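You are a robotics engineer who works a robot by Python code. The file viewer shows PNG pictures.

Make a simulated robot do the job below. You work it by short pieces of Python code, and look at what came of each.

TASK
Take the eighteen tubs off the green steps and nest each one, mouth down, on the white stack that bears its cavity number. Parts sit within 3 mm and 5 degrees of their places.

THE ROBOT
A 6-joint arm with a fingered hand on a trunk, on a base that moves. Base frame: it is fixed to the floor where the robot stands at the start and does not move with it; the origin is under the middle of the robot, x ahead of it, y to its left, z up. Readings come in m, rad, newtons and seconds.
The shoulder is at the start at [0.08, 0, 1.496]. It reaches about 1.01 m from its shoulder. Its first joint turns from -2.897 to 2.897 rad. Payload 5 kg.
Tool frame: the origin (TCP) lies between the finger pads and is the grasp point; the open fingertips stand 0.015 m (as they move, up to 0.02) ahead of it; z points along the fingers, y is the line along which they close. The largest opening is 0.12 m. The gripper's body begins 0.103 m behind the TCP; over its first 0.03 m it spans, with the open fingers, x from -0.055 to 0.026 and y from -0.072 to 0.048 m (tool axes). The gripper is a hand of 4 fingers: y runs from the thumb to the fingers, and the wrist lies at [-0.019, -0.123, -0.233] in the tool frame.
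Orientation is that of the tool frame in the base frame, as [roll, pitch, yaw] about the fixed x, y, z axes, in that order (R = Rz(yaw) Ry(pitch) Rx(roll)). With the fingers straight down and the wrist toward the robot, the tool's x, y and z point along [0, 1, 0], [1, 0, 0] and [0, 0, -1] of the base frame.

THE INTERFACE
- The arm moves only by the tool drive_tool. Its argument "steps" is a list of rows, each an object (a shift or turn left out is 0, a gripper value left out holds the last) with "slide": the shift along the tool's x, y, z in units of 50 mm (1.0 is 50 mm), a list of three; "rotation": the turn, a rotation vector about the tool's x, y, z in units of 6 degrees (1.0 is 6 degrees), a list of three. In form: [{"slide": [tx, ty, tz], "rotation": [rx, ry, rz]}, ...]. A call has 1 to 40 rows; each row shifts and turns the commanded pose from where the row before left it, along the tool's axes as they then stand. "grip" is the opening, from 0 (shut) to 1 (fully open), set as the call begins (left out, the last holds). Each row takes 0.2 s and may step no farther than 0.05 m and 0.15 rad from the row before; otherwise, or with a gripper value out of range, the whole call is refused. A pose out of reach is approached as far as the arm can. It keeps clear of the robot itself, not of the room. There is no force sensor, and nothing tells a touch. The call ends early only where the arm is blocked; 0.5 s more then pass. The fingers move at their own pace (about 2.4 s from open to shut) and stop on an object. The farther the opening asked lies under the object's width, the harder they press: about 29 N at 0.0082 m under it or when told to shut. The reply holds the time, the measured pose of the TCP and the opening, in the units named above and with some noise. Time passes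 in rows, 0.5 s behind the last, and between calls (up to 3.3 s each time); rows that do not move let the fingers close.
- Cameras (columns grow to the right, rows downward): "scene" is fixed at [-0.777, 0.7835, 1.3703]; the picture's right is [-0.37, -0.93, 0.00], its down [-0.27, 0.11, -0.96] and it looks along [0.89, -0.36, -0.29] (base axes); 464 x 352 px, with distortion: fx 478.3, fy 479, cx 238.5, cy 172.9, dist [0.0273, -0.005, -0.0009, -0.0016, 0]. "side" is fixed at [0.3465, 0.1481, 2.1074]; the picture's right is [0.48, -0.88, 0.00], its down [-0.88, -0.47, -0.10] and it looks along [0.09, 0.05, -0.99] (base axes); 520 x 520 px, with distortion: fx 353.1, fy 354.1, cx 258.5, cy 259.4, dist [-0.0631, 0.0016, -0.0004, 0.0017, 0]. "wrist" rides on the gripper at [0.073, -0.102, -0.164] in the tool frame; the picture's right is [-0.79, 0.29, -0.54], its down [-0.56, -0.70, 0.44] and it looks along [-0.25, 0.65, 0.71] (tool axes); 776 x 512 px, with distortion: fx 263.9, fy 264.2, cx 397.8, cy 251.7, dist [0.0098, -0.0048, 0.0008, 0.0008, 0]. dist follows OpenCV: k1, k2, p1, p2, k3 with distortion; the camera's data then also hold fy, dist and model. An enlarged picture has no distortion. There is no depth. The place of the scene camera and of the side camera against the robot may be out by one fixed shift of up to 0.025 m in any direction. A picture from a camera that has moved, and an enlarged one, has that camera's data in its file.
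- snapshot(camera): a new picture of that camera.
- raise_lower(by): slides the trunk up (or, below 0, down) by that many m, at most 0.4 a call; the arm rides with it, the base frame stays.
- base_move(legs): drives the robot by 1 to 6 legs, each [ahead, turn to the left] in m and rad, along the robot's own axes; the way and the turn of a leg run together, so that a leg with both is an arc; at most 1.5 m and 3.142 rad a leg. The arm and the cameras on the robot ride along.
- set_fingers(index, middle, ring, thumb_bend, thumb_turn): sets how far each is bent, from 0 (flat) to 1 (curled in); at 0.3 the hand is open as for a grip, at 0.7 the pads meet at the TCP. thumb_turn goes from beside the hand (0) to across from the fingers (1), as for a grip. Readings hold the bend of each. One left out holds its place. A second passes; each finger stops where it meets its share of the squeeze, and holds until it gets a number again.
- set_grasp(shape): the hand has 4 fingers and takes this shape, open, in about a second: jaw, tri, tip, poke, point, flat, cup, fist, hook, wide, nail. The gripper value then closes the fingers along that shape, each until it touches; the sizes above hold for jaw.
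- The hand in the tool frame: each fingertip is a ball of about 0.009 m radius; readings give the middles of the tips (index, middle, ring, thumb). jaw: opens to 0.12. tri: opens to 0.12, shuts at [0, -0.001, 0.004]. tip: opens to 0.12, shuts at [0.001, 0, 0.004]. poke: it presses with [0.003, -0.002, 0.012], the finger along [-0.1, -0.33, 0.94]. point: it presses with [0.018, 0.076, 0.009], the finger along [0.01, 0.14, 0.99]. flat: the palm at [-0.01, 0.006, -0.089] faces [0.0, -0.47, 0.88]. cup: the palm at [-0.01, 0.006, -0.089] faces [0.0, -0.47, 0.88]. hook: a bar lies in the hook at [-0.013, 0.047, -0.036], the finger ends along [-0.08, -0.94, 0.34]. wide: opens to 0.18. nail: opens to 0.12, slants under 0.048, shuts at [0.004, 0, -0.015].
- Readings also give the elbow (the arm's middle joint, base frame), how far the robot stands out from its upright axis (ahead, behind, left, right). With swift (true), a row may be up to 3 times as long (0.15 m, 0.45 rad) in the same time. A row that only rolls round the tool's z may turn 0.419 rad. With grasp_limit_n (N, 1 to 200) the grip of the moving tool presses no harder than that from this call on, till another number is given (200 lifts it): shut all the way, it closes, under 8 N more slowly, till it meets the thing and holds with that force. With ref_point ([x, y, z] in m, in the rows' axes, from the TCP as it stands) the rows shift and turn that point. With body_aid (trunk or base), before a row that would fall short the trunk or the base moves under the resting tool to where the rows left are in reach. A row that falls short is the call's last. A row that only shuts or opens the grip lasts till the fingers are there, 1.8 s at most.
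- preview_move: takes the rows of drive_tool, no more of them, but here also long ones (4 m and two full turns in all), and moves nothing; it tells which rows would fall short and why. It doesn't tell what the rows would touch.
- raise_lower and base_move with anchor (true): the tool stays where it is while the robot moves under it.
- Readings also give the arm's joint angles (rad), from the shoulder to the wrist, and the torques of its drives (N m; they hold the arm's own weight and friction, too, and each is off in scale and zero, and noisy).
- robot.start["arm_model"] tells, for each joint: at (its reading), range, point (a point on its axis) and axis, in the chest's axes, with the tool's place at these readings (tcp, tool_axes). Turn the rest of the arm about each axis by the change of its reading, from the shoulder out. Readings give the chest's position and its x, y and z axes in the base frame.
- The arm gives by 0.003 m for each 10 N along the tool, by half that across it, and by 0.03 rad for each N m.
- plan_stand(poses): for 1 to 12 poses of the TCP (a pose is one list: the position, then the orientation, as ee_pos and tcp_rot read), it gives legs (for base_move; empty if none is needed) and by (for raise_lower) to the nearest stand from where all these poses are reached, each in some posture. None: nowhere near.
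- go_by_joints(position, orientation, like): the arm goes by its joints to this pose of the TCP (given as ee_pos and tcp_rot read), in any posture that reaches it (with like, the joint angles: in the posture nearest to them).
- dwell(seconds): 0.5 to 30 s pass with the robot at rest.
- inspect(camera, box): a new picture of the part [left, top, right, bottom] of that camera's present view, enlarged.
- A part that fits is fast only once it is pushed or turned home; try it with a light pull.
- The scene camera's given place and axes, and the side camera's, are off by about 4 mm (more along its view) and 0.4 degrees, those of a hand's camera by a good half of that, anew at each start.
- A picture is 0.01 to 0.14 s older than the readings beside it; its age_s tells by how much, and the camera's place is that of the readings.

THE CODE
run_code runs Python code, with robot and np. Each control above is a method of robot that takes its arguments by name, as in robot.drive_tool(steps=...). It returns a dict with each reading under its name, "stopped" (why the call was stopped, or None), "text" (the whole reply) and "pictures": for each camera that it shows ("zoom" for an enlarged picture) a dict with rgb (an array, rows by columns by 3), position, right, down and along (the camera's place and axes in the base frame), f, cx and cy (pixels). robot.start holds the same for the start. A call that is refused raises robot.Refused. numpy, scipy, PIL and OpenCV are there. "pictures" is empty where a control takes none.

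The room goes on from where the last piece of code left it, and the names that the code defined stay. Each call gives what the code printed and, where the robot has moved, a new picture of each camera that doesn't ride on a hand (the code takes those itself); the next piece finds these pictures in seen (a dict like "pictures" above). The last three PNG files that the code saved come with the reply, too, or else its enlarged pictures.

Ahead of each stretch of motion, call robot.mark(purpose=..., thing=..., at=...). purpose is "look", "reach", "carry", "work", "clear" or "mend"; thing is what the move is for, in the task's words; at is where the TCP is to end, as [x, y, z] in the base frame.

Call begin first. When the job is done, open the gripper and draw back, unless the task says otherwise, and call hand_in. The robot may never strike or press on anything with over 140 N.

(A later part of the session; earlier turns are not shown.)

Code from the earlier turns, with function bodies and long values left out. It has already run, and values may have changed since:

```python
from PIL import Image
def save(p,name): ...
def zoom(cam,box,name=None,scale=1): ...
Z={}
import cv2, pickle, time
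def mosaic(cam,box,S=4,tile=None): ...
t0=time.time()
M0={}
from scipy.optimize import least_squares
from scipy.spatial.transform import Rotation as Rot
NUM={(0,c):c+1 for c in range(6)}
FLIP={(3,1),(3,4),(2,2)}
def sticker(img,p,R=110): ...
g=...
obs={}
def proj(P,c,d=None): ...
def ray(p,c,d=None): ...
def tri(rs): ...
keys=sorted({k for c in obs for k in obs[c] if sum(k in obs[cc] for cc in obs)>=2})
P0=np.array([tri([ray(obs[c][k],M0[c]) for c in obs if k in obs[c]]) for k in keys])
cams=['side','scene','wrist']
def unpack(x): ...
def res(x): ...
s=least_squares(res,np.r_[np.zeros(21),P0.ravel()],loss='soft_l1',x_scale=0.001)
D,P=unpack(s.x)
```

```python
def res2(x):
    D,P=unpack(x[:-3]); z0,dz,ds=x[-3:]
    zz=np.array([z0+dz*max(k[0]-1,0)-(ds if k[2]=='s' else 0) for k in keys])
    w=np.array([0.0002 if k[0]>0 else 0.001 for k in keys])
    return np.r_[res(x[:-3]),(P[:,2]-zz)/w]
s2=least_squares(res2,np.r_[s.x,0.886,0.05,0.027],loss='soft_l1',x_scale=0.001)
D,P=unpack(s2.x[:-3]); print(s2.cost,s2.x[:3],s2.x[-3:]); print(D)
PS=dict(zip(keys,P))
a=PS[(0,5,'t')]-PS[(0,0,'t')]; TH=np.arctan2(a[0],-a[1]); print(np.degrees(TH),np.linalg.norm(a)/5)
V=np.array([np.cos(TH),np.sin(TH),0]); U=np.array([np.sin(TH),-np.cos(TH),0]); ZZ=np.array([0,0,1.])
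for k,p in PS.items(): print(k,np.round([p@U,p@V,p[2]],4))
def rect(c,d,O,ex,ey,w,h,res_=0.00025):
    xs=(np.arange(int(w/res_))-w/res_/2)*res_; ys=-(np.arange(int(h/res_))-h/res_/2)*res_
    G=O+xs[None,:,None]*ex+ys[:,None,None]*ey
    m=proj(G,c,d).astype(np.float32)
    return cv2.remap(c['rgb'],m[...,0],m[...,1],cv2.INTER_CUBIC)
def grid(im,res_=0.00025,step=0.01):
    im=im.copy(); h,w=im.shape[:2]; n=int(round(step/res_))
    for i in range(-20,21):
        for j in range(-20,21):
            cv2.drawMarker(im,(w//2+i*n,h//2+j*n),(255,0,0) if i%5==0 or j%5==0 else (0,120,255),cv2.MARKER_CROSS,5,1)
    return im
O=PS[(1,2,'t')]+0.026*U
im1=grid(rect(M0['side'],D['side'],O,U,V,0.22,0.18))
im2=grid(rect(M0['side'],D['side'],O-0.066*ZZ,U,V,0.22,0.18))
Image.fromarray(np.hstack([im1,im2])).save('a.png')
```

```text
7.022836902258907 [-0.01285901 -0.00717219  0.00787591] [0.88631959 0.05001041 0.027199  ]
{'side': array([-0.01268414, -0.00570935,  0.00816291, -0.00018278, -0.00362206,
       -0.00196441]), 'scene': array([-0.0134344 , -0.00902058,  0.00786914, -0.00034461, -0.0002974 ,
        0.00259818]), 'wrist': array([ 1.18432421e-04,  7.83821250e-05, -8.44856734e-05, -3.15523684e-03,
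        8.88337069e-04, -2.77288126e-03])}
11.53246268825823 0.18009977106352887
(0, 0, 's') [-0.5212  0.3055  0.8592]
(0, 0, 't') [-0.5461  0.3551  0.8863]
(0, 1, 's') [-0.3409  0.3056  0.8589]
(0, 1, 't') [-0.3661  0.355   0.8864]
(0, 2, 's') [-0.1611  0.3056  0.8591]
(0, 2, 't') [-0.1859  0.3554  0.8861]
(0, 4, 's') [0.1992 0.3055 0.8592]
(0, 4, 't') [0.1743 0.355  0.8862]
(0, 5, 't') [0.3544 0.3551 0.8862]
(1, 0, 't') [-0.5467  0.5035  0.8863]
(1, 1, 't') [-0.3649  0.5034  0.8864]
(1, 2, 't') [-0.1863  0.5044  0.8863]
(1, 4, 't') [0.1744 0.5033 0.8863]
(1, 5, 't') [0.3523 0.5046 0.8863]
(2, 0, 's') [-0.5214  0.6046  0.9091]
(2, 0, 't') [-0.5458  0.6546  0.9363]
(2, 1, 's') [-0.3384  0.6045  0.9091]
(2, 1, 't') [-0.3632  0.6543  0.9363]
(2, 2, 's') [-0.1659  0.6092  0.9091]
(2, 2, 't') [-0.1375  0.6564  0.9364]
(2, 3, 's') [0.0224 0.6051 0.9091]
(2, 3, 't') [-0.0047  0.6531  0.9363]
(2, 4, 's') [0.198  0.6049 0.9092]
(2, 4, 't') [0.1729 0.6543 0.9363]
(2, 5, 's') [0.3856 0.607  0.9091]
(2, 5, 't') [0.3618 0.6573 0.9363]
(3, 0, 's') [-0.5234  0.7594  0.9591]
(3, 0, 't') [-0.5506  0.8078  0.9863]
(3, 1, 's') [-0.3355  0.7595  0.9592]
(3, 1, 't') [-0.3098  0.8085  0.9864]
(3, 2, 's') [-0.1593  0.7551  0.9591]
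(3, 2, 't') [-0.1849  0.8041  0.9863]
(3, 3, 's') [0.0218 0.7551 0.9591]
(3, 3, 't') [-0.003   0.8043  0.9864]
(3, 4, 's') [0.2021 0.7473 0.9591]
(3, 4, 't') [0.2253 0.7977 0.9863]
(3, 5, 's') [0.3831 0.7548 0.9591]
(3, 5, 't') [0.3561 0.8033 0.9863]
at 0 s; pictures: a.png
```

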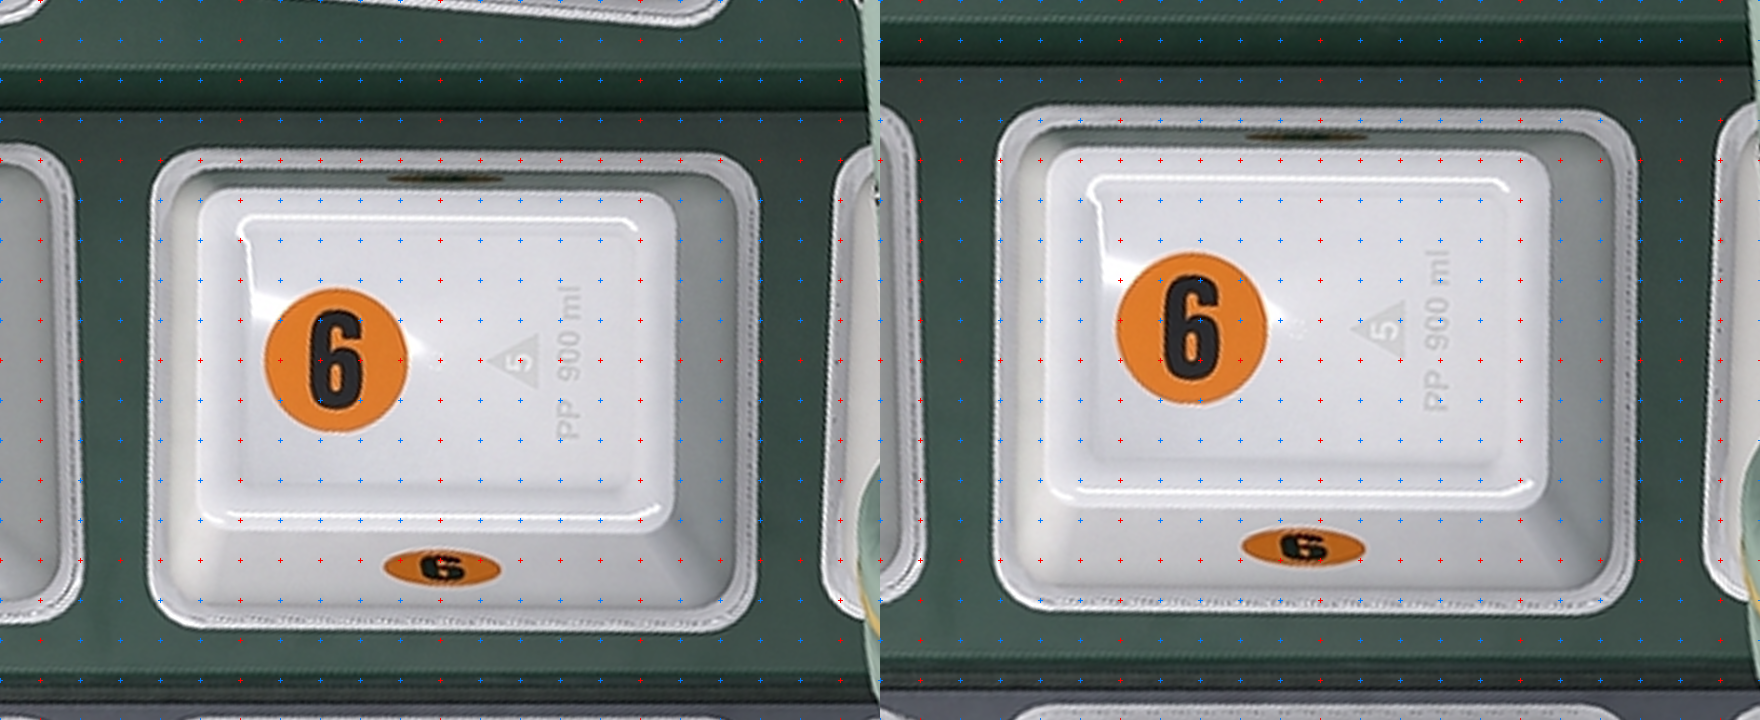

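```python
def UV(p): return np.array([p@U,p@V,p[2]])
def W(u,v,z): return u*U+v*V+z*ZZ
def T(cam_px): return UV(tri([ray(p,M0[c],D[c]) for c,p in cam_px.items()]))
def onz(p,c,d,z):
    o,v=ray(p,c,d); return o+v*(z-o[2])/v[2]
print('step1 FL top',T({'side':(125,720),'scene':(270,783)}))
print('step2 FL top',T({'side':(167,514),'scene':(170,586)}))
print('step3 FL top',T({'side':(211,293),'scene':(85,417)}))
print('table FL top',T({'side':(64,926),'scene':(352,1080)}))
print('bolt',T({'side':(110,919),'scene':(419,1009)}))
print('step3 BL',UV(onz((277,102),M0['side'],D['side'],0.92)),'BR',UV(onz((1806,545),M0['side'],D['side'],0.92)))
print('wall rib foot',T({'side':(925,163),'wrist':(858,284)}),T({'side':(1141,225),'wrist':(1105,408)}),T({'side':(709,102),'wrist':(530,121)}))
print('ledge corner', [UV(onz(p,M0['side'],D['side'],0.9)) for p in [(190,55),(1860,535)]])
# scene rectified on the vertical plane of the stack's front rim
imA=grid(rect(M0['scene'],D['scene'],W(-0.521,0.355-0.063,0.83),U,ZZ,0.2,0.16,0.0002),0.0002)
Image.fromarray(imA).save('a.png')
big=cv2.resize(M0['scene']['rgb'][590:1010,320:760],None,fx=3,fy=3,interpolation=cv2.INTER_CUBIC)
Image.fromarray(big).save('b.png')
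```

```text
step1 FL top [-0.62836574  0.43013795  0.82242594]
step2 FL top [-0.62893124  0.57920795  0.87049688]
step3 FL top [-0.62962859  0.73049731  0.91955961]
table FL top [-0.64890381  0.26885419  0.7584378 ]
bolt [-0.61170695  0.28484068  0.77128237]
step3 BL [-0.62967109  0.87761086  0.92      ] BR [0.48857491 0.87830131 0.92      ]
wall rib foot [-0.17339876  0.95875961  0.93739065] [-0.01725118  0.95885252  0.93793928] [-0.33215812  0.9600524   0.93358896]
ledge corner [array([-0.71082351,  0.90207694,  0.9       ]), array([0.53281897, 0.90513278, 0.9       ])]
at 0 s; pictures: a.png, b.png
```

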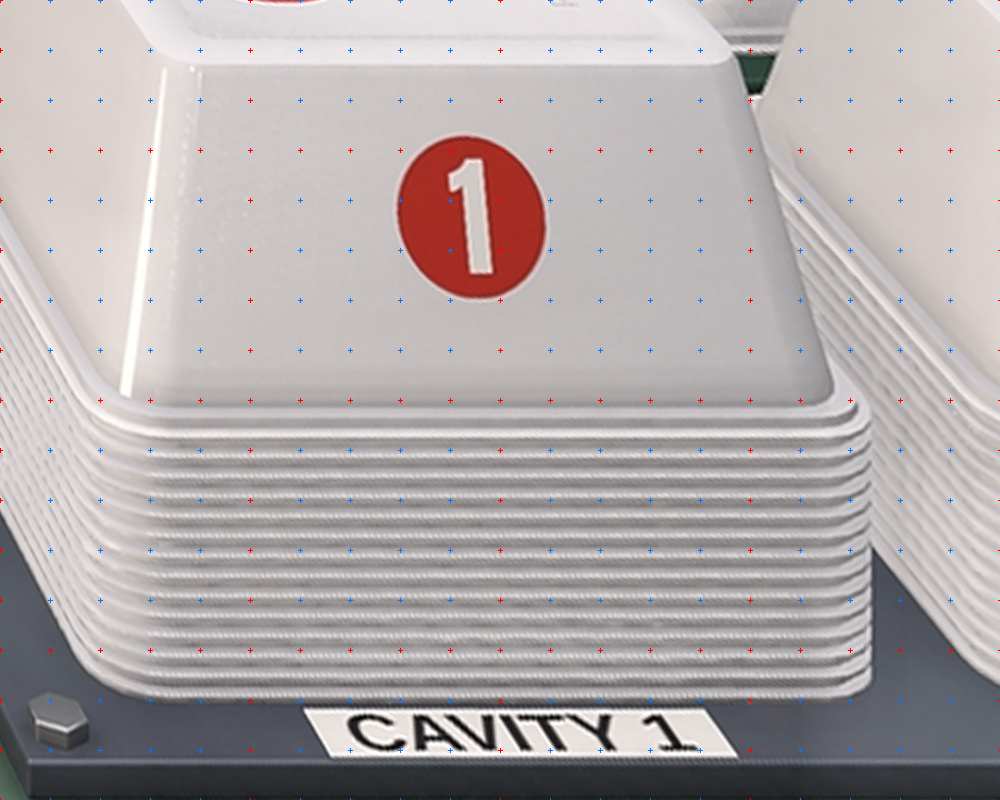

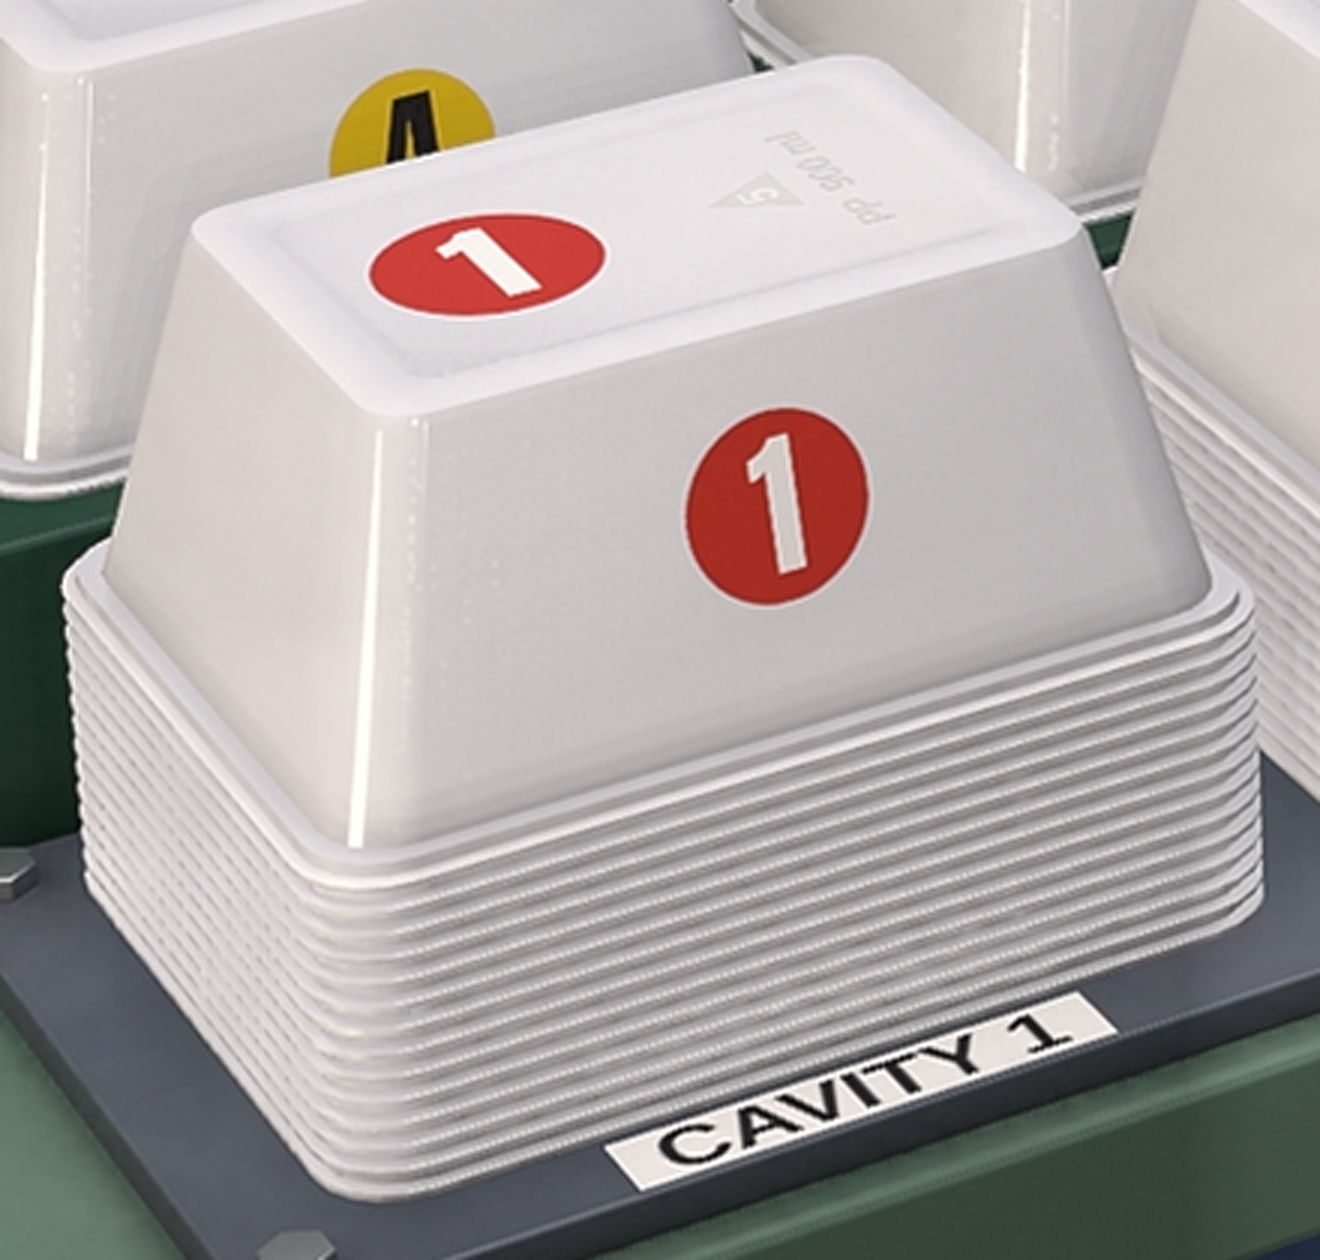

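```python
from scipy.ndimage import map_coordinates
STEPZ={1:0.8205,2:0.8705,3:0.9205,0:0.8205}
def outline(a,b,r,n=24):
    pts=[];ns=[]
    for sx in(-1,1):
        for t in np.linspace(-(b-r),b-r,n): pts.append((sx*a,t)); ns.append((sx,0))
        for t in np.linspace(-(a-r),a-r,n): pts.append((t,sx*b)); ns.append((0,sx))
    return np.array(pts),np.array(ns,float)
def R2(a): return np.array([[np.cos(a),-np.sin(a)],[np.sin(a),np.cos(a)]])
def fitrim(views,x0,z,a=0.0803,b=0.0628,free=False,rng=(0.005,0.002)):
    x=np.array(list(x0)+[a,b],float)
    for R_ in rng:
        E=[];N=[];L=[]
        for c,d in views:
            img=c['rgb'].astype(np.float32)
            p,n=outline(x[3],x[4],0.016)
            pw=p@R2(x[2]).T+x[:2]; nw=n@R2(x[2]).T
            ts=np.arange(-R_-0.002,R_+0.002,0.0001)
            q=pw[:,None]+ts[None,:,None]*nw[:,None]
            G=q[...,:1]*U+q[...,1:]*V+z*ZZ
            m=proj(G,c,d)
            I=np.stack([map_coordinates(img[...,k],[m[...,1],m[...,0]],order=1,cval=0) for k in range(3)],-1)
            for i in range(len(p)):
                o=I[i,-10:].mean(0)
                if not(o[0]<105 and o[1]-o[0]>6 and o[1]>25): continue
                s_=I[i,:,0]; hi=np.percentile(s_,85)
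                if hi<140: continue
                th=(hi+o[0])/2; j=np.where(s_>th)[0].max()
                if j<15 or j>len(ts)-15: continue
                if np.ptp(I[i,max(j-14,0):j-2].mean(0))>14: continue
                t=ts[j]+0.0001*(s_[j]-th)/(s_[j]-s_[j+1])
                E.append(pw[i]+t*nw[i]); N.append(n[i])
        E=np.array(E);N=np.array(N)
        def f(y):
            l=(E-y[:2])@R2(y[2])
            return np.r_[((l*N).sum(1)-np.abs(N)@y[3:5])/0.0003,(y[3:5]-[a,b])/(0.003 if free else 0.00001),(y[:3]-x0)/[0.003,0.003,0.1]]
        so=least_squares(f,x,loss='cauchy',x_scale=[.001,.001,.01,.001,.001]); x=so.x
    cnt=[int(((N==k).all(1)).sum()) for k in([-1,0],[1,0],[0,-1],[0,1])]
    return x,cnt,np.median(np.abs(f(x)[:-5]))*0.3
TUB={}
for r_ in (1,2,3):
    for c in range(6):
        k=(r_,c,'t')
        if k in PS: t=UV(PS[k])
        else: t=UV(onz(obs['scene'][k],M0['scene'],D['scene'],0.8863))
        sg=-1 if (r_,c) in FLIP else 1
        yaw=0
        if (r_,c,'s') in PS:
            dd=UV(PS[(r_,c,'s')])[:2]-t[:2]; yaw=np.arctan2(dd[1],dd[0])-np.arctan2(-0.0495,sg*0.025)
        x0=np.r_[t[:2]+R2(yaw)@[sg*0.025,0],yaw]
        try:
            x,cnt,e=fitrim([(M0['side'],D['side']),(M0['wrist'],D['wrist'])],x0,STEPZ[r_]+0.0015,free=True)
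            print((r_,c),NUM[(r_,c)],(x0[:2]*1000).round(1),round(np.degrees(yaw),1),'|',(x[:2]*1000).round(1),round(np.degrees(x[2]),1),(x[3:]*1000).round(1),cnt,round(e,2))
        except Exception as ex: print((r_,c),x0,ex); x=x0
        TUB[(r_,c)]=np.r_[x0[:2],x[2]]
```

```text
(1, 0) 4 [-521.7  503.5] 0.0 | [-522.   504.3] 1.8 [80.1 63. ] [3, 24, 24, 24] 0.04
(1, 1) 1 [-339.9  503.4] 0.0 | [-340.1  504.3] 1.6 [80.1 63. ] [24, 24, 24, 24] 0.04
(1, 2) 6 [-161.3  504.4] 0.0 | [-161.5  504.3] -0.5 [80.2 63.2] [30, 29, 24, 48] 0.11
(1, 3) 2 [ 17.  505.1] 0.0 | [ 17.  504.6] -2.1 [80.1 63.3] [30, 25, 5, 32] 0.08
(1, 4) 3 [199.4 503.3] 0.0 | [199.4 504.3] 2.2 [80.1 63.2] [26, 23, 19, 31] 0.06
(1, 5) 5 [377.3 504.6] 0.0 | [377.6 505.6] -9.9 [86.2 71. ] [10, 11, 1, 7] 0.64
(2, 0) 3 [-520.8  654.3] -0.8 | [-521.1  654.4] -0.7 [80.2 63. ] [4, 24, 24, 24] 0.04
(2, 1) 6 [-338.2  654.1] -0.3 | [-338.4  654.4] -0.0 [80.2 63.1] [24, 48, 24, 39] 0.13
(2, 2) 1 [-162.4  658.3] -4.3 | [-162.2  658.6] -4.4 [80.1 62.9] [48, 48, 48, 25] 0.2
(2, 3) 5 [ 20.3 654.2] 2.6 | [ 20.4 654.8] 2.1 [79.9 63.1] [35, 24, 34, 16] 0.08
(2, 4) 2 [197.9 654.4] 0.1 | [197.9 654.5] -0.1 [80.1 62.9] [27, 24, 48, 28] 0.09
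(2, 5) 4 [386.8 656.7] -1.4 | [386.7 656.8] -1.5 [80.2 62.9] [24, 4, 48, 26] 0.21
(3, 0) 5 [-525.6  808.9] 2.5 | [-526.   809.2] 2.7 [80.2 63.3] [4, 24, 24, 2] 0.04
(3, 1) 4 [-334.8  808.8] -0.8 | [-334.6  809.5] -1.0 [80.2 63.4] [24, 48, 40, 5] 0.14
(3, 2) 2 [-159.9  804.4] 0.8 | [-159.8  804.6] 0.5 [80.2 63. ] [48, 44, 37, 1] 0.18
(3, 3) 6 [ 22.  804.3] -0.1 | [ 22. 805.] -0.4 [79.9 63.3] [31, 27, 28, 1] 0.04
(3, 4) 1 [200.3 796.8] 2.1 | [200.3 797.3] 1.9 [80.1 63.4] [24, 23, 28, 5] 0.05
(3, 5) 3 [381.1 804.3] 2.3 | [381.  804.6] 2.2 [80.2 63.1] [26, 4, 48, 3] 0.1
at 0 s; pictures: none, as the robot has not moved
```

```python
for r_ in (1,2,3):
    for c in range(6):
        x0=TUB[(r_,c)].copy()
        if (r_,c)==(1,5): x0[2]=0
        x,cnt,e=fitrim([(M0['side'],D['side']),(M0['wrist'],D['wrist'])],x0,STEPZ[r_]+0.0015,a=0.0801,b=0.063,rng=(0.004,0.002,0.002))
        TUB[(r_,c)]=x[:3]
        print((r_,c),(x[:2]*1000).round(1),round(np.degrees(x[2]),1),cnt,round(e,2))
STK={c+1:np.array([-0.5211+0.1801*c,0.3551,0.0]) for c in range(6)}
def Rtool(yaw):
    y=np.array([np.cos(TH+yaw),np.sin(TH+yaw),0]); z=-ZZ; x=np.cross(y,z)
    return np.stack([x,y,z],1)
def pose6(p,R): return list(map(float,p))+list(map(float,Rot.from_matrix(R).as_euler('xyz')))
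def gp(k,dz=0):
    t=TUB[k]; return pose6(W(t[0],t[1],STEPZ[k[0]]+0.066-0.02+dz),Rtool(t[2]))
def sp(n,dz=0):
    t=STK[n]; return pose6(W(t[0],t[1],0.8865-0.016+dz),Rtool(0))
for name,ps in [('corners',[gp((3,0)),gp((3,5)),gp((1,0)),gp((1,5)),gp((2,0)),gp((2,5)),sp(1),sp(3),sp(4),sp(6),sp(4,0.1),gp((3,0),0.04)])]+[(k,[gp(k)]) for k in [(3,0),(3,1),(3,2),(3,4),(3,5),(2,0),(2,5),(1,0)]]+[(n,[sp(n),sp(n,0.09)]) for n in range(1,7)]:
    r=robot.plan_stand(poses=ps); print(name,r['text'][:300].replace('\n',' | '))
```

```text
(1, 0) [-522.   504.3] 1.8 [3, 24, 24, 24] 0.05
(1, 1) [-340.1  504.3] 1.6 [24, 24, 24, 24] 0.04
(1, 2) [-161.5  504.3] -0.5 [30, 29, 24, 48] 0.09
(1, 3) [ 17.  504.8] -2.1 [30, 25, 5, 32] 0.11
(1, 4) [199.4 504.3] 2.1 [26, 23, 20, 31] 0.08
(1, 5) [377.1 504.1] -1.0 [24, 2, 6, 4] 0.06
(2, 0) [-521.1  654.4] -0.7 [4, 24, 24, 24] 0.05
(2, 1) [-338.4  654.4] -0.0 [24, 48, 24, 39] 0.11
(2, 2) [-162.2  658.5] -4.4 [48, 48, 48, 26] 0.19
(2, 3) [ 20.3 654.7] 2.0 [35, 24, 34, 18] 0.15
(2, 4) [197.9 654.5] -0.1 [27, 24, 48, 28] 0.09
(2, 5) [386.6 656.8] -1.5 [24, 4, 48, 27] 0.16
(3, 0) [-525.9  809. ] 2.7 [4, 24, 24, 1] 0.03
(3, 1) [-334.6  809.1] -0.9 [24, 48, 40, 5] 0.16
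(3, 2) [-159.9  804.7] 0.5 [48, 44, 37, 1] 0.19
(3, 3) [ 22.  804.7] -0.5 [31, 27, 28, 1] 0.05
(3, 4) [200.3 796.9] 1.9 [24, 24, 28, 5] 0.05
(3, 5) [380.9 804.5] 2.2 [26, 4, 48, 3] 0.1
corners legs: [[0.0, 0.464], [0.1677, 0.0], [0.0, -0.202]] | by: 0.0
(3, 0) legs: [[0.0, 0.785], [0.2121, 0.0], [0.0, -0.785]] | by: -0.2
(3, 1) legs: [[0.0, 0.785], [0.1061, 0.0], [0.0, -0.785]] | by: -0.2
(3, 2) legs: [[0.0, 0.785], [0.1061, 0.0], [0.0, -0.785]] | by: 0.0
(3, 4) legs: [[0.075, 0.0]] | by: -0.1
(3, 5) legs: [[0.0, -0.464], [0.1677, 0.0], [0.0, 0.464]] | by: -0.1
(2, 0) legs: [[0.0, 0.785], [0.2121, 0.0], [0.0, -0.785]] | by: 0.0
(2, 5) legs: [[0.075, 0.0]] | by: -0.1
(1, 0) legs: [[0.0, 0.785], [0.1061, 0.0], [0.0, -0.785]] | by: -0.1
1 legs: [] | by: -0.2
2 legs: [] | by: 0.0
3 legs: [] | by: 0.0
4 legs: [[0.15, 0.0]] | by: 0.0
5 legs: [] | by: 0.0
6 legs: [] | by: 0.0
at 0 s; pictures: scene, side
```

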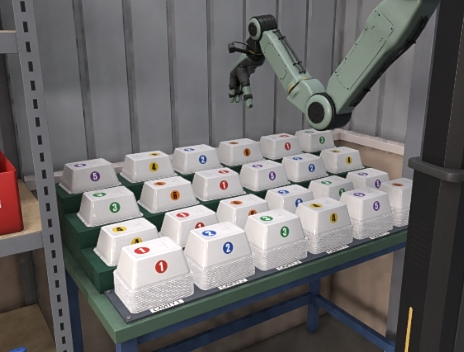

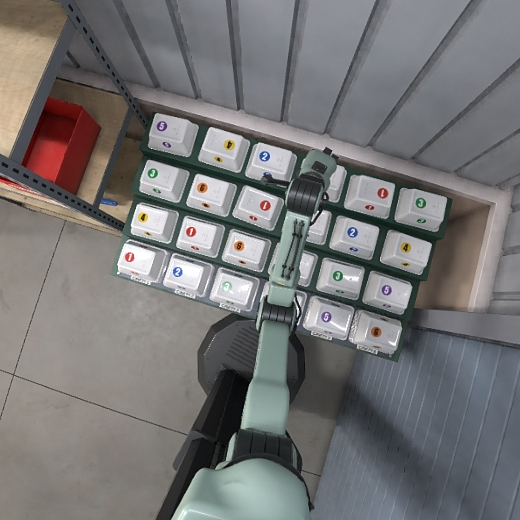

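```python
AM=robot.start['arm_model']
Q0=np.array(AM['at']); PT=np.array(AM['point']); AX=np.array(AM['axis']); RG=np.array(AM['range'])
TCP0=np.array(AM['tcp']); RT0=np.array(AM['tool_axes']).T
print(RT0, Rot.from_euler('xyz',robot.start['tcp_rot']).as_matrix().round(3))
ACT=[0,1,3,4,5,6]
def rodr(a,t):
    K=np.array([[0,-a[2],a[1]],[a[2],0,-a[0]],[-a[1],a[0],0]])
    return np.eye(3)+np.sin(t)*K+(1-np.cos(t))*K@K
AXn=np.array([a/np.linalg.norm(a) if np.linalg.norm(a)>0 else a for a in AX])
def fk(q):
    R=np.eye(3); t=np.zeros(3); pts=[];axs=[]
    for i in ACT:
        pts.append(R@PT[i]+t); axs.append(R@AXn[i])
        Ri=rodr(AXn[i],q[i]-Q0[i]); t=t+R@(PT[i]-Ri@PT[i]); R=R@Ri
    return R@TCP0+t,R@RT0,np.array(pts),np.array(axs)
def ik(p,R,q0,it=60):
    q=np.array(q0,float)
    for _ in range(it):
        pp,RR,pts,axs=fk(q)
        e=np.r_[p-pp,0.3*Rot.from_matrix(R@RR.T).as_rotvec()]
        if np.linalg.norm(e)<1e-5: break
        J=np.vstack([np.cross(axs,pp-pts).T,0.3*axs.T])
        dq=J.T@np.linalg.solve(J@J.T+1e-5*np.eye(6),e)
        dq*=min(1,0.3/np.abs(dq).max())
        q[ACT]+=dq; q=np.clip(q,RG[:,0],RG[:,1])
    return q,np.linalg.norm(e),pts
def Rz(a): return rodr(ZZ,a)
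def ikw(p,R,st,q0=Q0):
    # st: x,y,heading,chest z
    Rc=Rz(st[2]); o=np.array([st[0],st[1],st[3]])
    q,e,pts=ik(Rc.T@(p-o),Rc.T@R,q0)
    return q,e,pts@Rc.T+o
def margin(q): return np.minimum(q-RG[:,0],RG[:,1]-q)[ACT]
def gpose(k,dz=0):
    t=TUB[k]; return W(t[0],t[1],STEPZ[k[0]]+0.046+dz),Rtool(t[2])
def spose(n,dz=0):
    t=STK[n]; return W(t[0],t[1],0.8705+dz),Rtool(0)
def report(st):
    for k in sorted(TUB,reverse=True):
        q,e,pts=ikw(*gpose(k),st); print(k,q[ACT].round(2),round(e,4),'elb',UV(pts[2]).round(2))
    for n in STK:
        for dz in (0,0.1):
            q,e,pts=ikw(*spose(n,dz),st); print(n,dz,q[ACT].round(2),round(e,4),'elb',UV(pts[2]).round(2))
report([0,0,0,1.4965])
print()
report([0.15,0.075,0.262,1.4965])
```

```text
[[ 2.e-04  1.e+00 -1.e-04]
 [ 1.e+00 -2.e-04  5.e-04]
 [ 5.e-04 -1.e-04 -1.e+00]] [[ 0.001  1.    -0.001]
 [ 1.    -0.001  0.   ]
 [ 0.    -0.001 -1.   ]]
(3, 5) [ 0.37  1.09  0.2   0.47 -0.78 -0.84] 0.0337 elb [0.21 0.38 1.29]
(3, 4) [ 0.13  0.69  0.97  0.25 -1.06 -0.42] 0.0 elb [0.11 0.35 1.21]
(3, 3) [-0.16  0.6   1.13  0.02 -1.09 -0.04] 0.0 elb [0.03 0.34 1.18]
(3, 2) [-0.45  0.66  1.02 -0.17 -1.06  0.28] 0.0 elb [-0.05  0.35  1.2 ]
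(3, 1) [-0.7   0.98  0.4  -0.4  -0.85  0.7 ] 0.0046 elb [-0.17  0.41  1.35]
(3, 0) [-0.9   1.18  0.08 -0.4  -0.76  0.81] 0.1103 elb [-0.22  0.36  1.32]
(2, 5) [ 0.5   0.58  1.02  0.43 -1.11 -0.77] 0.0 elb [0.18 0.27 1.18]
(2, 4) [ 0.22  0.29  1.48  0.27 -1.18 -0.44] 0.0 elb [0.08 0.22 1.12]
(2, 3) [-0.14  0.19  1.62  0.06 -1.17 -0.1 ] 0.0 elb [0.02 0.19 1.1 ]
(2, 2) [-0.55  0.27  1.52 -0.27 -1.2   0.45] 0.0 elb [-0.03  0.22  1.11]
(2, 1) [-0.84  0.48  1.2  -0.4  -1.16  0.7 ] 0.0 elb [-0.12  0.26  1.15]
(2, 0) [-1.05  0.95  0.33 -0.57 -0.92  1.12] 0.026 elb [-0.27  0.33  1.34]
(1, 5) [ 0.69  0.26  1.38  0.51 -1.24 -0.95] 0.0 elb [0.13 0.17 1.11]
(1, 4) [ 0.4  -0.03  1.75  0.39 -1.2  -0.68] 0.0 elb [0.03 0.1  1.09]
(1, 3) [-0.15 -0.19  1.9   0.01 -1.07 -0.02] 0.0 elb [0.01 0.04 1.09]
(1, 2) [-0.68 -0.09  1.81 -0.32 -1.15  0.54] 0.0 elb [0.02 0.08 1.09]
(1, 1) [-1.03  0.17  1.5  -0.48 -1.23  0.86] 0.0 elb [-0.06  0.15  1.1 ]
(1, 0) [-1.24  0.62  0.81 -0.6  -1.12  1.19] 0.0 elb [-0.21  0.21  1.19]
1 0 [-1.48  0.42  1.16 -0.62 -1.4   1.33] 0.0 elb [-0.18  0.14  1.14]
1 0.1 [-1.48  0.43  1.44 -0.62 -1.64  1.17] 0.0 elb [-0.18  0.14  1.14]
2 0 [-1.34 -0.02  1.75 -0.58 -1.45  1.13] 0.0 elb [-0.01  0.09  1.09]
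2 0.1 [-1.34  0.02  2.   -0.58 -1.69  0.97] 0.0 elb [-0.03  0.1   1.09]
3 0 [-1.   -0.4   2.07 -0.47 -1.23  0.85] 0.0 elb [ 0.1  -0.01  1.11]
3 0.1 [-1.   -0.36  2.34 -0.45 -1.51  0.71] 0.0 elb [0.09 0.   1.1 ]
4 0 [-0.06 -0.56  2.17  0.11 -0.96 -0.18] 0.0 elb [-0.01 -0.11  1.13]
4 0.1 [-0.06 -0.55  2.45  0.09 -1.27 -0.14] 0.0 elb [-0.01 -0.1   1.13]
5 0 [ 0.72 -0.31  2.01  0.52 -1.31 -0.96] 0.0 elb [-0.05  0.03  1.1 ]
5 0.1 [ 0.72 -0.27  2.28  0.5  -1.58 -0.8 ] 0.0 elb [-0.04  0.04  1.09]
6 0 [ 0.99  0.08  1.63  0.6  -1.46 -1.18] 0.0 elb [0.08 0.1  1.09]
6 0.1 [ 0.99  0.12  1.88  0.6  -1.7  -1.02] 0.0 elb [0.1  0.11 1.1 ]

(3, 5) [ 0.86  0.69  0.96  0.49 -1.23 -0.9 ] 0.0 elb [0.16 0.44 1.21]
(3, 4) [ 0.62  0.35  1.54  0.35 -1.35 -0.57] 0.0 elb [0.05 0.39 1.13]
(3, 3) [ 0.26  0.2   1.76  0.12 -1.33 -0.18] 0.0 elb [-0.02  0.36  1.11]
(3, 2) [-0.14  0.2   1.76 -0.12 -1.33  0.19] 0.0 elb [-0.07  0.36  1.11]
(3, 1) [-0.48  0.37  1.51 -0.34 -1.33  0.55] 0.0 elb [-0.14  0.4   1.13]
(3, 0) [-0.73  0.7   0.95 -0.46 -1.18  0.82] 0.0 elb [-0.26  0.45  1.21]
(2, 5) [ 1.06  0.4   1.32  0.53 -1.35 -0.99] 0.0 elb [0.12 0.35 1.14]
(2, 4) [ 0.8   0.04  1.81  0.43 -1.37 -0.72] 0.0 elb [-0.01  0.28  1.09]
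(2, 3) [ 0.37 -0.17  2.03  0.21 -1.25 -0.35] 0.0 elb [-0.06  0.21  1.09]
(2, 2) [-0.28 -0.16  2.02 -0.26 -1.27  0.42] 0.0 elb [-0.04  0.22  1.09]
(2, 1) [-0.69  0.05  1.8  -0.43 -1.37  0.73] 0.0 elb [-0.09  0.29  1.09]
(2, 0) [-0.94  0.41  1.31 -0.55 -1.37  1.03] 0.0 elb [-0.21  0.35  1.14]
(1, 5) [ 1.33  0.21  1.46  0.61 -1.46 -1.26] 0.0 elb [0.07 0.28 1.11]
(1, 4) [ 1.15 -0.18  1.9   0.58 -1.43 -1.13] 0.0 elb [-0.08  0.23  1.09]
(1, 3) [ 0.58 -0.55  2.15  0.33 -1.03 -0.57] 0.0 elb [-0.14  0.09  1.13]
(1, 2) [-0.54 -0.53  2.14 -0.4  -1.09  0.7 ] 0.0 elb [0.05 0.1  1.13]
(1, 1) [-1.03 -0.19  1.9  -0.56 -1.39  1.07] 0.0 elb [-0.01  0.22  1.09]
(1, 0) [-1.21  0.23  1.43 -0.61 -1.44  1.25] 0.0 elb [-0.17  0.28  1.11]
1 0 [-1.53  0.18  1.5  -0.65 -1.67  1.52] 0.0 elb [-0.16  0.24  1.1 ]
1 0.1 [-1.53  0.22  1.75 -0.69 -1.9   1.34] 0.0 elb [-0.17  0.24  1.11]
2 0 [-1.54 -0.26  1.98 -0.65 -1.71  1.51] 0.0 elb [0.02 0.24 1.09]
2 0.1 [-1.54 -0.22  2.24 -0.7  -1.95  1.31] 0.0 elb [0.   0.24 1.09]
3 0 [-1.61 -0.73  2.23 -0.64 -1.57  1.7 ] 0.0 elb [0.19 0.27 1.17]
3 0.1 [-1.61 -0.74  2.52 -0.66 -1.8   1.52] 0.0 elb [0.2  0.27 1.17]
4 0 [ 1.74 -0.75  2.23  0.64 -1.57 -1.71] 0.0 elb [-0.29  0.27  1.17]
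4 0.1 [ 1.74 -0.76  2.53  0.66 -1.79 -1.54] 0.0 elb [-0.3   0.27  1.18]
5 0 [ 1.67 -0.28  1.99  0.65 -1.7  -1.51] 0.0 elb [-0.12  0.24  1.09]
5 0.1 [ 1.67 -0.23  2.25  0.7  -1.94 -1.32] 0.0 elb [-0.1   0.24  1.09]
6 0 [ 1.65  0.17  1.53  0.65 -1.68 -1.52] 0.0 elb [0.06 0.24 1.1 ]
6 0.1 [ 1.65  0.2   1.77  0.69 -1.9  -1.33] 0.0 elb [0.07 0.24 1.11]
at 0 s; pictures: none, as the robot has not moved
```

```python
def vline(p1,c1,p2,c2):
    o1,v1=ray(p1,M0[c1],D[c1]); o2,v2=ray(p2,M0[c2],D[c2])
    t=np.linalg.solve(np.array([v1[:2],-v2[:2]]).T,o2[:2]-o1[:2]); return UV(o1+t[0]*v1)
print('near upright',vline((60,655),'side',(70,700),'scene'),vline((20,595),'side',(90,640),'scene'))
print('shelf edge at z .6/.9/1.2',[[UV(onz(p,M0['side'],D['side'],z)).round(2) for z in (0.6,0.9,1.2)] for p in [(175,90),(20,540)]])
def stand(us,vs,zc,h=TH):
    s_=W(us,vs,0); return [s_[0]-0.08*np.cos(h),s_[1]-0.08*np.sin(h),h,zc]
for zc in (1.4965,1.45,1.42):
  for vs in (0.12,0.14,0.16,0.18):
    st=stand(-0.058,vs,zc); o=[]
    for k in [(3,0),(3,5)]:
        q,e,pts=ikw(*gpose(k),st); o.append((round(q[3],2),round(e,3)))
    for n in (1,2,3,4):
        q,e,pts=ikw(*spose(n,0.11),st); o.append((q[[0,3,5]].round(2),round(e,3),UV(pts[2]).round(2)))
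    print(zc,vs,*o)
```

```text
near upright [-0.70708737  0.46559137  0.78986502] [-0.69059914  0.48777617  0.90946722]
shelf edge at z .6/.9/1.2 [[array([-0.87,  1.  ,  0.6 ]), array([-0.71,  0.87,  0.9 ]), array([-0.55,  0.75,  1.2 ])], [array([-0.87,  0.57,  0.6 ]), array([-0.71,  0.53,  0.9 ]), array([-0.55,  0.48,  1.2 ])]]
1.4965 0.12 (np.float64(0.03), np.float64(0.032)) (np.float64(0.03), np.float64(0.04)) (array([-1.32,  1.76, -1.76]), np.float64(0.0), array([-0.19,  0.15,  1.11])) (array([-1.17,  2.23, -1.74]), np.float64(0.0), array([-0.03,  0.11,  1.09])) (array([-0.64,  2.5 , -1.38]), np.float64(0.0), array([ 0.06, -0.04,  1.14])) (array([ 0.71,  2.49, -1.42]), np.float64(0.0), array([-0.18, -0.02,  1.13]))
1.4965 0.14 (np.float64(0.03), np.float64(0.016)) (np.float64(0.03), np.float64(0.025)) (array([-1.37,  1.77, -1.79]), np.float64(0.0), array([-0.18,  0.17,  1.11])) (array([-1.23,  2.25, -1.77]), np.float64(0.0), array([-0.02,  0.13,  1.09])) (array([-0.74,  2.52, -1.39]), np.float64(0.0), array([ 0.08, -0.02,  1.15])) (array([ 0.81,  2.51, -1.44]), np.float64(0.0), array([-0.2 ,  0.  ,  1.14]))
1.4965 0.16 (np.float64(0.32), np.float64(0.0)) (np.float64(0.03), np.float64(0.01)) (array([-1.41,  1.79, -1.82]), np.float64(0.0), array([-0.18,  0.18,  1.11])) (array([-1.3 ,  2.26, -1.8 ]), np.float64(0.0), array([-0.01,  0.15,  1.09])) (array([-0.86,  2.53, -1.41]), np.float64(0.0), array([0.11, 0.01, 1.16])) (array([ 0.93,  2.52, -1.46]), np.float64(0.0), array([-0.23,  0.03,  1.15]))
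1.4965 0.18 (np.float64(0.61), np.float64(0.0)) (np.float64(0.46), np.float64(0.0)) (array([-1.45,  1.79, -1.84]), np.float64(0.0), array([-0.18,  0.19,  1.11])) (array([-1.37,  2.27, -1.84]), np.float64(0.0), array([-0.01,  0.17,  1.09])) (array([-1.01,  2.55, -1.46]), np.float64(0.0), array([0.15, 0.05, 1.17])) (array([ 1.07,  2.54, -1.52]), np.float64(0.0), array([-0.26,  0.07,  1.16]))
1.45 0.12 (np.float64(0.03), np.float64(0.014)) (np.float64(0.03), np.float64(0.022)) (array([-1.32,  1.85, -1.87]), np.float64(0.0), array([-0.2 ,  0.16,  1.07])) (array([-1.17,  2.33, -1.86]), np.float64(0.0), array([-0.05,  0.12,  1.04])) (array([-0.64,  2.57, -1.54]), np.float64(0.03), array([ 0.05, -0.02,  1.08])) (array([ 0.71,  2.57, -1.58]), np.float64(0.022), array([-0.17, -0.01,  1.08]))
1.45 0.14 (np.float64(0.41), np.float64(0.0)) (np.float64(0.03), np.float64(0.006)) (array([-1.37,  1.86, -1.89]), np.float64(0.0), array([-0.2 ,  0.17,  1.07])) (array([-1.23,  2.35, -1.89]), np.float64(0.0), array([-0.04,  0.13,  1.04])) (array([-0.74,  2.57, -1.54]), np.float64(0.043), array([ 0.07, -0.01,  1.09])) (array([ 0.81,  2.57, -1.59]), np.float64(0.033), array([-0.19,  0.01,  1.08]))
1.45 0.16 (np.float64(0.65), np.float64(0.0)) (np.float64(0.52), np.float64(0.0)) (array([-1.41,  1.87, -1.92]), np.float64(0.0), array([-0.2 ,  0.18,  1.07])) (array([-1.3 ,  2.36, -1.93]), np.float64(0.0), array([-0.04,  0.15,  1.04])) (array([-0.86,  2.57, -1.56]), np.float64(0.053), array([0.1 , 0.02, 1.1 ])) (array([ 0.93,  2.57, -1.61]), np.float64(0.043), array([-0.22,  0.04,  1.09]))
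1.45 0.18 (np.float64(0.8), np.float64(0.0)) (np.float64(0.71), np.float64(0.0)) (array([-1.45,  1.88, -1.95]), np.float64(0.0), array([-0.2 ,  0.2 ,  1.07])) (array([-1.37,  2.37, -1.96]), np.float64(0.0), array([-0.03,  0.17,  1.04])) (array([-1.01,  2.57, -1.6 ]), np.float64(0.061), array([0.14, 0.06, 1.11])) (array([ 1.07,  2.57, -1.66]), np.float64(0.049), array([-0.25,  0.08,  1.1 ]))
1.42 0.12 (np.float64(0.36), np.float64(0.002)) (np.float64(0.03), np.float64(0.012)) (array([-1.32,  1.89, -1.93]), np.float64(0.0), array([-0.21,  0.16,  1.04])) (array([-1.17,  2.39, -1.95]), np.float64(0.0), array([-0.07,  0.12,  1.01])) (array([-0.64,  2.57, -1.66]), np.float64(0.07), array([ 0.04, -0.01,  1.04])) (array([ 0.71,  2.57, -1.69]), np.float64(0.059), array([-0.15,  0.01,  1.04]))
1.42 0.14 (np.float64(0.59), np.float64(0.0)) (np.float64(0.43), np.float64(0.0)) (array([-1.37,  1.91, -1.96]), np.float64(0.0), array([-0.21,  0.17,  1.04])) (array([-1.23,  2.4 , -1.98]), np.float64(0.0), array([-0.06,  0.14,  1.01])) (array([-0.74,  2.57, -1.66]), np.float64(0.085), array([0.06, 0.  , 1.05])) (array([ 0.81,  2.57, -1.7 ]), np.float64(0.072), array([-0.18,  0.02,  1.05]))
1.42 0.16 (np.float64(0.76), np.float64(0.0)) (np.float64(0.66), np.float64(0.0)) (array([-1.41,  1.92, -1.98]), np.float64(0.0), array([-0.21,  0.18,  1.04])) (array([-1.3 ,  2.42, -2.01]), np.float64(0.001), array([-0.06,  0.16,  1.01])) (array([-0.86,  2.57, -1.67]), np.float64(0.097), array([0.1 , 0.03, 1.07])) (array([ 0.93,  2.57, -1.72]), np.float64(0.082), array([-0.21,  0.05,  1.06]))
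1.42 0.18 (np.float64(0.89), np.float64(0.0)) (np.float64(0.81), np.float64(0.0)) (array([-1.45,  1.93, -2.01]), np.float64(0.0), array([-0.21,  0.2 ,  1.04])) (array([-1.38,  2.43, -2.01]), np.float64(0.015), array([-0.05,  0.18,  1.01])) (array([-1.01,  2.57, -1.7 ]), np.float64(0.105), array([0.13, 0.06, 1.08])) (array([ 1.07,  2.57, -1.76]), np.float64(0.089), array([-0.24,  0.08,  1.07]))
at 0 s; pictures: none, as the robot has not moved
```

```python
def rows_from(p0,R0,poses):
    rows=[]; p=np.array(p0); R=np.array(R0)
    for pn,Rn in poses:
        rows.append({'slide':[float(a) for a in R.T@(pn-p)/0.05],'rotation':[float(a) for a in Rot.from_matrix(R.T@Rn).as_rotvec()/np.radians(6)]})
        p,R=pn,Rn
    return rows
P_now=np.array(robot.start['ee_pos']); R_now=Rot.from_euler('xyz',robot.start['tcp_rot']).as_matrix()
def emu(st,poses):
    Rc=Rz(st[2]); o=np.array([st[0],st[1],st[3]-1.4965])
    ps=[(Rc.T@(p-o),Rc.T@R) for p,R in poses]
    return robot.preview_move(steps=rows_from(P_now,R_now,ps))['text']
for h in (TH,0.45,0.70):
    st=stand(-0.055,0.188,1.4965,h)
    print('heading',h,np.round(st,3))
    for n in (3,4):
        print(n,emu(st,[gpose((2,n-1),0.06),spose(n,0.105),spose(n,0.0)]))
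    print('far',emu(st,[gpose((3,0),0.06),gpose((3,0)),gpose((3,3),0.08),gpose((3,5),0.06),gpose((3,5))]))
    print('ends',emu(st,[gpose((2,1),0.06),spose(1,0.105),spose(1),spose(2,0.105),gpose((2,4),0.06),spose(5,0.105),spose(6,0.105),spose(6)]))
```

```text
heading 0.2012794447735025 [0.095 0.075 0.201 1.496]
3 would fall short: row 2, 3 (row 2: the arm would meet the robot's body; short by 0.186 m and 0.052 rad; another posture of the arm reaches the last pose; with body_aid the robot looks for a place from which the rows are in reach)
fingertips at the last pose, as now bent (base frame): [[0.315, 0.113, 0.866], [0.316, 0.091, 0.865], [0.316, 0.069, 0.87], [0.178, 0.105, 0.868]]
4 would fall short: row 2, 3 (row 2: the arm would meet the robot's body; short by 0.182 m and 0.017 rad; another posture of the arm reaches the last pose; with body_aid the robot looks for a place from which the rows are in reach)
fingertips at the last pose, as now bent (base frame): [[0.315, -0.067, 0.866], [0.316, -0.089, 0.865], [0.316, -0.111, 0.87], [0.178, -0.075, 0.868]]
far every row is in reach
fingertips at the last pose, as now bent (base frame): [[0.765, -0.426, 0.962], [0.766, -0.448, 0.961], [0.767, -0.47, 0.966], [0.628, -0.439, 0.964]]
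ends would fall short: row 5, 6, 7, 8 (row 5: the arm would meet the robot's body; short by 0.501 m and 0.0 rad; another posture of the arm reaches the last pose; with body_aid the robot looks for a place from which the rows are in reach)
fingertips at the last pose, as now bent (base frame): [[0.316, -0.427, 0.865], [0.317, -0.449, 0.864], [0.317, -0.471, 0.869], [0.179, -0.435, 0.867]]
heading 0.45 [0.101 0.057 0.45  1.496]
3 would fall short: row 2, 3 (row 2: the arm would meet the robot's body; short by 0.182 m and 0.052 rad; no clear posture reaches the last pose from here; it does with the base 0.1 m ahead and 0.0 to the left; it does with the tool turned by [0.14, -0.227, 0.0] rad about the base axes; with body_aid the robot looks for a place from which the rows are in reach)
fingertips at the last pose, as now bent (base frame): [[0.336, 0.052, 0.866], [0.332, 0.03, 0.865], [0.326, 0.009, 0.87], [0.201, 0.078, 0.868]]
4 would fall short: row 2, 3 (row 2: the arm would meet the robot's body; short by 0.173 m and 0.017 rad; another posture of the arm reaches the last pose; with body_aid the robot looks for a place from which the rows are in reach)
fingertips at the last pose, as now bent (base frame): [[0.292, -0.123, 0.866], [0.287, -0.144, 0.865], [0.282, -0.165, 0.87], [0.157, -0.097, 0.868]]
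far every row is in reach
fingertips at the last pose, as now bent (base frame): [[0.639, -0.581, 0.962], [0.635, -0.603, 0.961], [0.631, -0.624, 0.966], [0.503, -0.56, 0.964]]
ends would fall short: row 5, 6, 7, 8 (row 5: the arm would meet the robot's body; short by 0.54 m and 0.0 rad; another posture of the arm reaches the last pose; with body_aid the robot looks for a place from which the rows are in reach)
fingertips at the last pose, as now bent (base frame): [[0.203, -0.472, 0.865], [0.199, -0.493, 0.864], [0.194, -0.515, 0.869], [0.069, -0.446, 0.867]]
heading 0.7 [0.112 0.04  0.7   1.496]
3 would fall short: row 2, 3 (row 2: the arm would meet the robot's body; short by 0.18 m and 0.052 rad; no clear posture reaches the last pose from here; it does with the base 0.1 m ahead and 0.0 to the left; it does with the tool turned by [0.07, -0.244, 0.0] rad about the base axes; with body_aid the robot looks for a place from which the rows are in reach)
fingertips at the last pose, as now bent (base frame): [[0.341, -0.013, 0.866], [0.332, -0.033, 0.865], [0.321, -0.052, 0.87], [0.217, 0.045, 0.868]]
4 would fall short: row 2 (row 2: the arm would meet the robot's body; short by 0.133 m and 0.017 rad; another posture of the arm reaches the last pose; with body_aid the robot looks for a place from which the rows are in reach)
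fingertips at the last pose, as now bent (base frame): [[0.255, -0.171, 0.866], [0.245, -0.191, 0.865], [0.235, -0.21, 0.87], [0.131, -0.113, 0.868]]
far every row is in reach
fingertips at the last pose, as now bent (base frame): [[0.478, -0.701, 0.961], [0.469, -0.721, 0.96], [0.459, -0.741, 0.965], [0.352, -0.648, 0.963]]
ends would fall short: row 5, 6, 7, 8 (row 5: the arm would meet the robot's body; short by 0.565 m and 0.0 rad; another posture of the arm reaches the last pose; with body_aid the robot looks for a place from which the rows are in reach)
fingertips at the last pose, as now bent (base frame): [[0.083, -0.488, 0.865], [0.073, -0.507, 0.864], [0.063, -0.527, 0.869], [-0.041, -0.429, 0.867]]
at 0 s; pictures: scene, side
```

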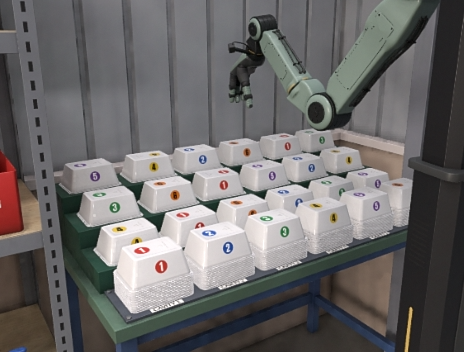

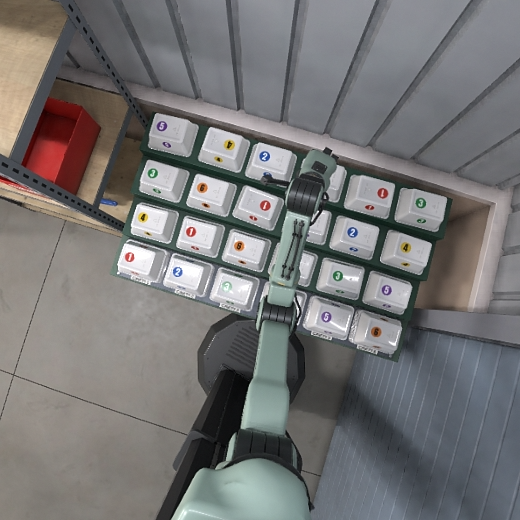

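```python
import re
Rd=Rtool(-TH)
WOFF=Rd@np.array([-0.019,-0.123,0])
def prev(ps): return robot.preview_move(steps=rows_from(P_now,R_now,ps))['text']
bd=[]
for z in (0.87,0.97):
  for az in (-90,-75,-60,-45,-30,-15,0,15,30,45,60,75,90):
    d=np.array([np.cos(np.radians(az)),np.sin(np.radians(az)),0])
    pt=lambda r: np.array([0.08,0,z])+r*d-WOFF
    rs=np.arange(0.36,0.03,-0.01)
    txt=prev([(np.array([0.62,0.1,0.95]),Rd),(pt(0.45),Rd)]+[(pt(r),Rd) for r in rs])
    m=re.search(r'row (\d+): ([^;]*)',txt)
    if m:
        i=int(m.group(1))-3; r=rs[max(i-1,0)]
        q,e,pts=ikw(pt(r),Rd,[0,0,0,1.4965]); print(z,az,'last ok r',round(r,2),m.group(2),q[ACT].round(2),'elbow',pts[2].round(3)); bd.append((z,az,r,pts[2]))
    else: print(z,az,'all ok')
```

```text
0.87 -90 all ok
0.87 -75 all ok
0.87 -60 all ok
0.87 -45 last ok r 0.25 the arm would meet the robot's body [ 0.79 -0.32  2.02  0.47 -1.25 -0.83] elbow [0.015 0.065 1.098]
0.87 -30 last ok r 0.27 the arm would meet the robot's body [ 0.52 -0.27  1.98  0.34 -1.15 -0.57] elbow [0.018 0.036 1.094]
0.87 -15 last ok r 0.27 the arm would meet the robot's body [ 0.26 -0.27  1.98  0.18 -1.09 -0.29] elbow [0.011 0.019 1.094]
0.87 0 last ok r 0.26 the arm would meet the robot's body [ 0.   -0.3   2.    0.   -1.06 -0.  ] elbow [-0.002  0.     1.096]
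0.87 15 last ok r 0.27 the arm would meet the robot's body [-0.26 -0.27  1.98 -0.18 -1.09  0.29] elbow [ 0.01  -0.019  1.094]
0.87 30 last ok r 0.27 the arm would meet the robot's body [-0.52 -0.27  1.98 -0.33 -1.15  0.57] elbow [ 0.018 -0.036  1.094]
0.87 45 last ok r 0.25 the arm would meet the robot's body [-0.78 -0.32  2.02 -0.47 -1.24  0.83] elbow [ 0.015 -0.065  1.098]
0.87 60 all ok
0.87 75 all ok
0.87 90 all ok
0.97 -90 all ok
0.97 -75 all ok
0.97 -60 all ok
0.97 -45 last ok r 0.23 the arm would meet the robot's body [ 0.79 -0.33  2.32  0.44 -1.51 -0.7 ] elbow [0.012 0.067 1.099]
0.97 -30 last ok r 0.25 the arm would meet the robot's body [ 0.52 -0.28  2.28  0.31 -1.44 -0.48] elbow [0.016 0.037 1.094]
0.97 -15 last ok r 0.25 the arm would meet the robot's body [ 0.26 -0.28  2.28  0.16 -1.38 -0.24] elbow [0.008 0.019 1.094]
0.97 0 last ok r 0.24 the arm would meet the robot's body [ 0.   -0.3   2.3   0.   -1.35 -0.  ] elbow [-0.005  0.     1.097]
0.97 15 last ok r 0.25 the arm would meet the robot's body [-0.26 -0.28  2.28 -0.16 -1.38  0.24] elbow [ 0.008 -0.019  1.094]
0.97 30 last ok r 0.25 the arm would meet the robot's body [-0.52 -0.28  2.28 -0.31 -1.44  0.47] elbow [ 0.015 -0.037  1.094]
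0.97 45 last ok r 0.24 the arm would meet the robot's body [-0.78 -0.3   2.31 -0.44 -1.52  0.7 ] elbow [ 0.02  -0.06   1.097]
0.97 60 all ok
0.97 75 all ok
0.97 90 all ok
at 0 s; pictures: scene, side
```

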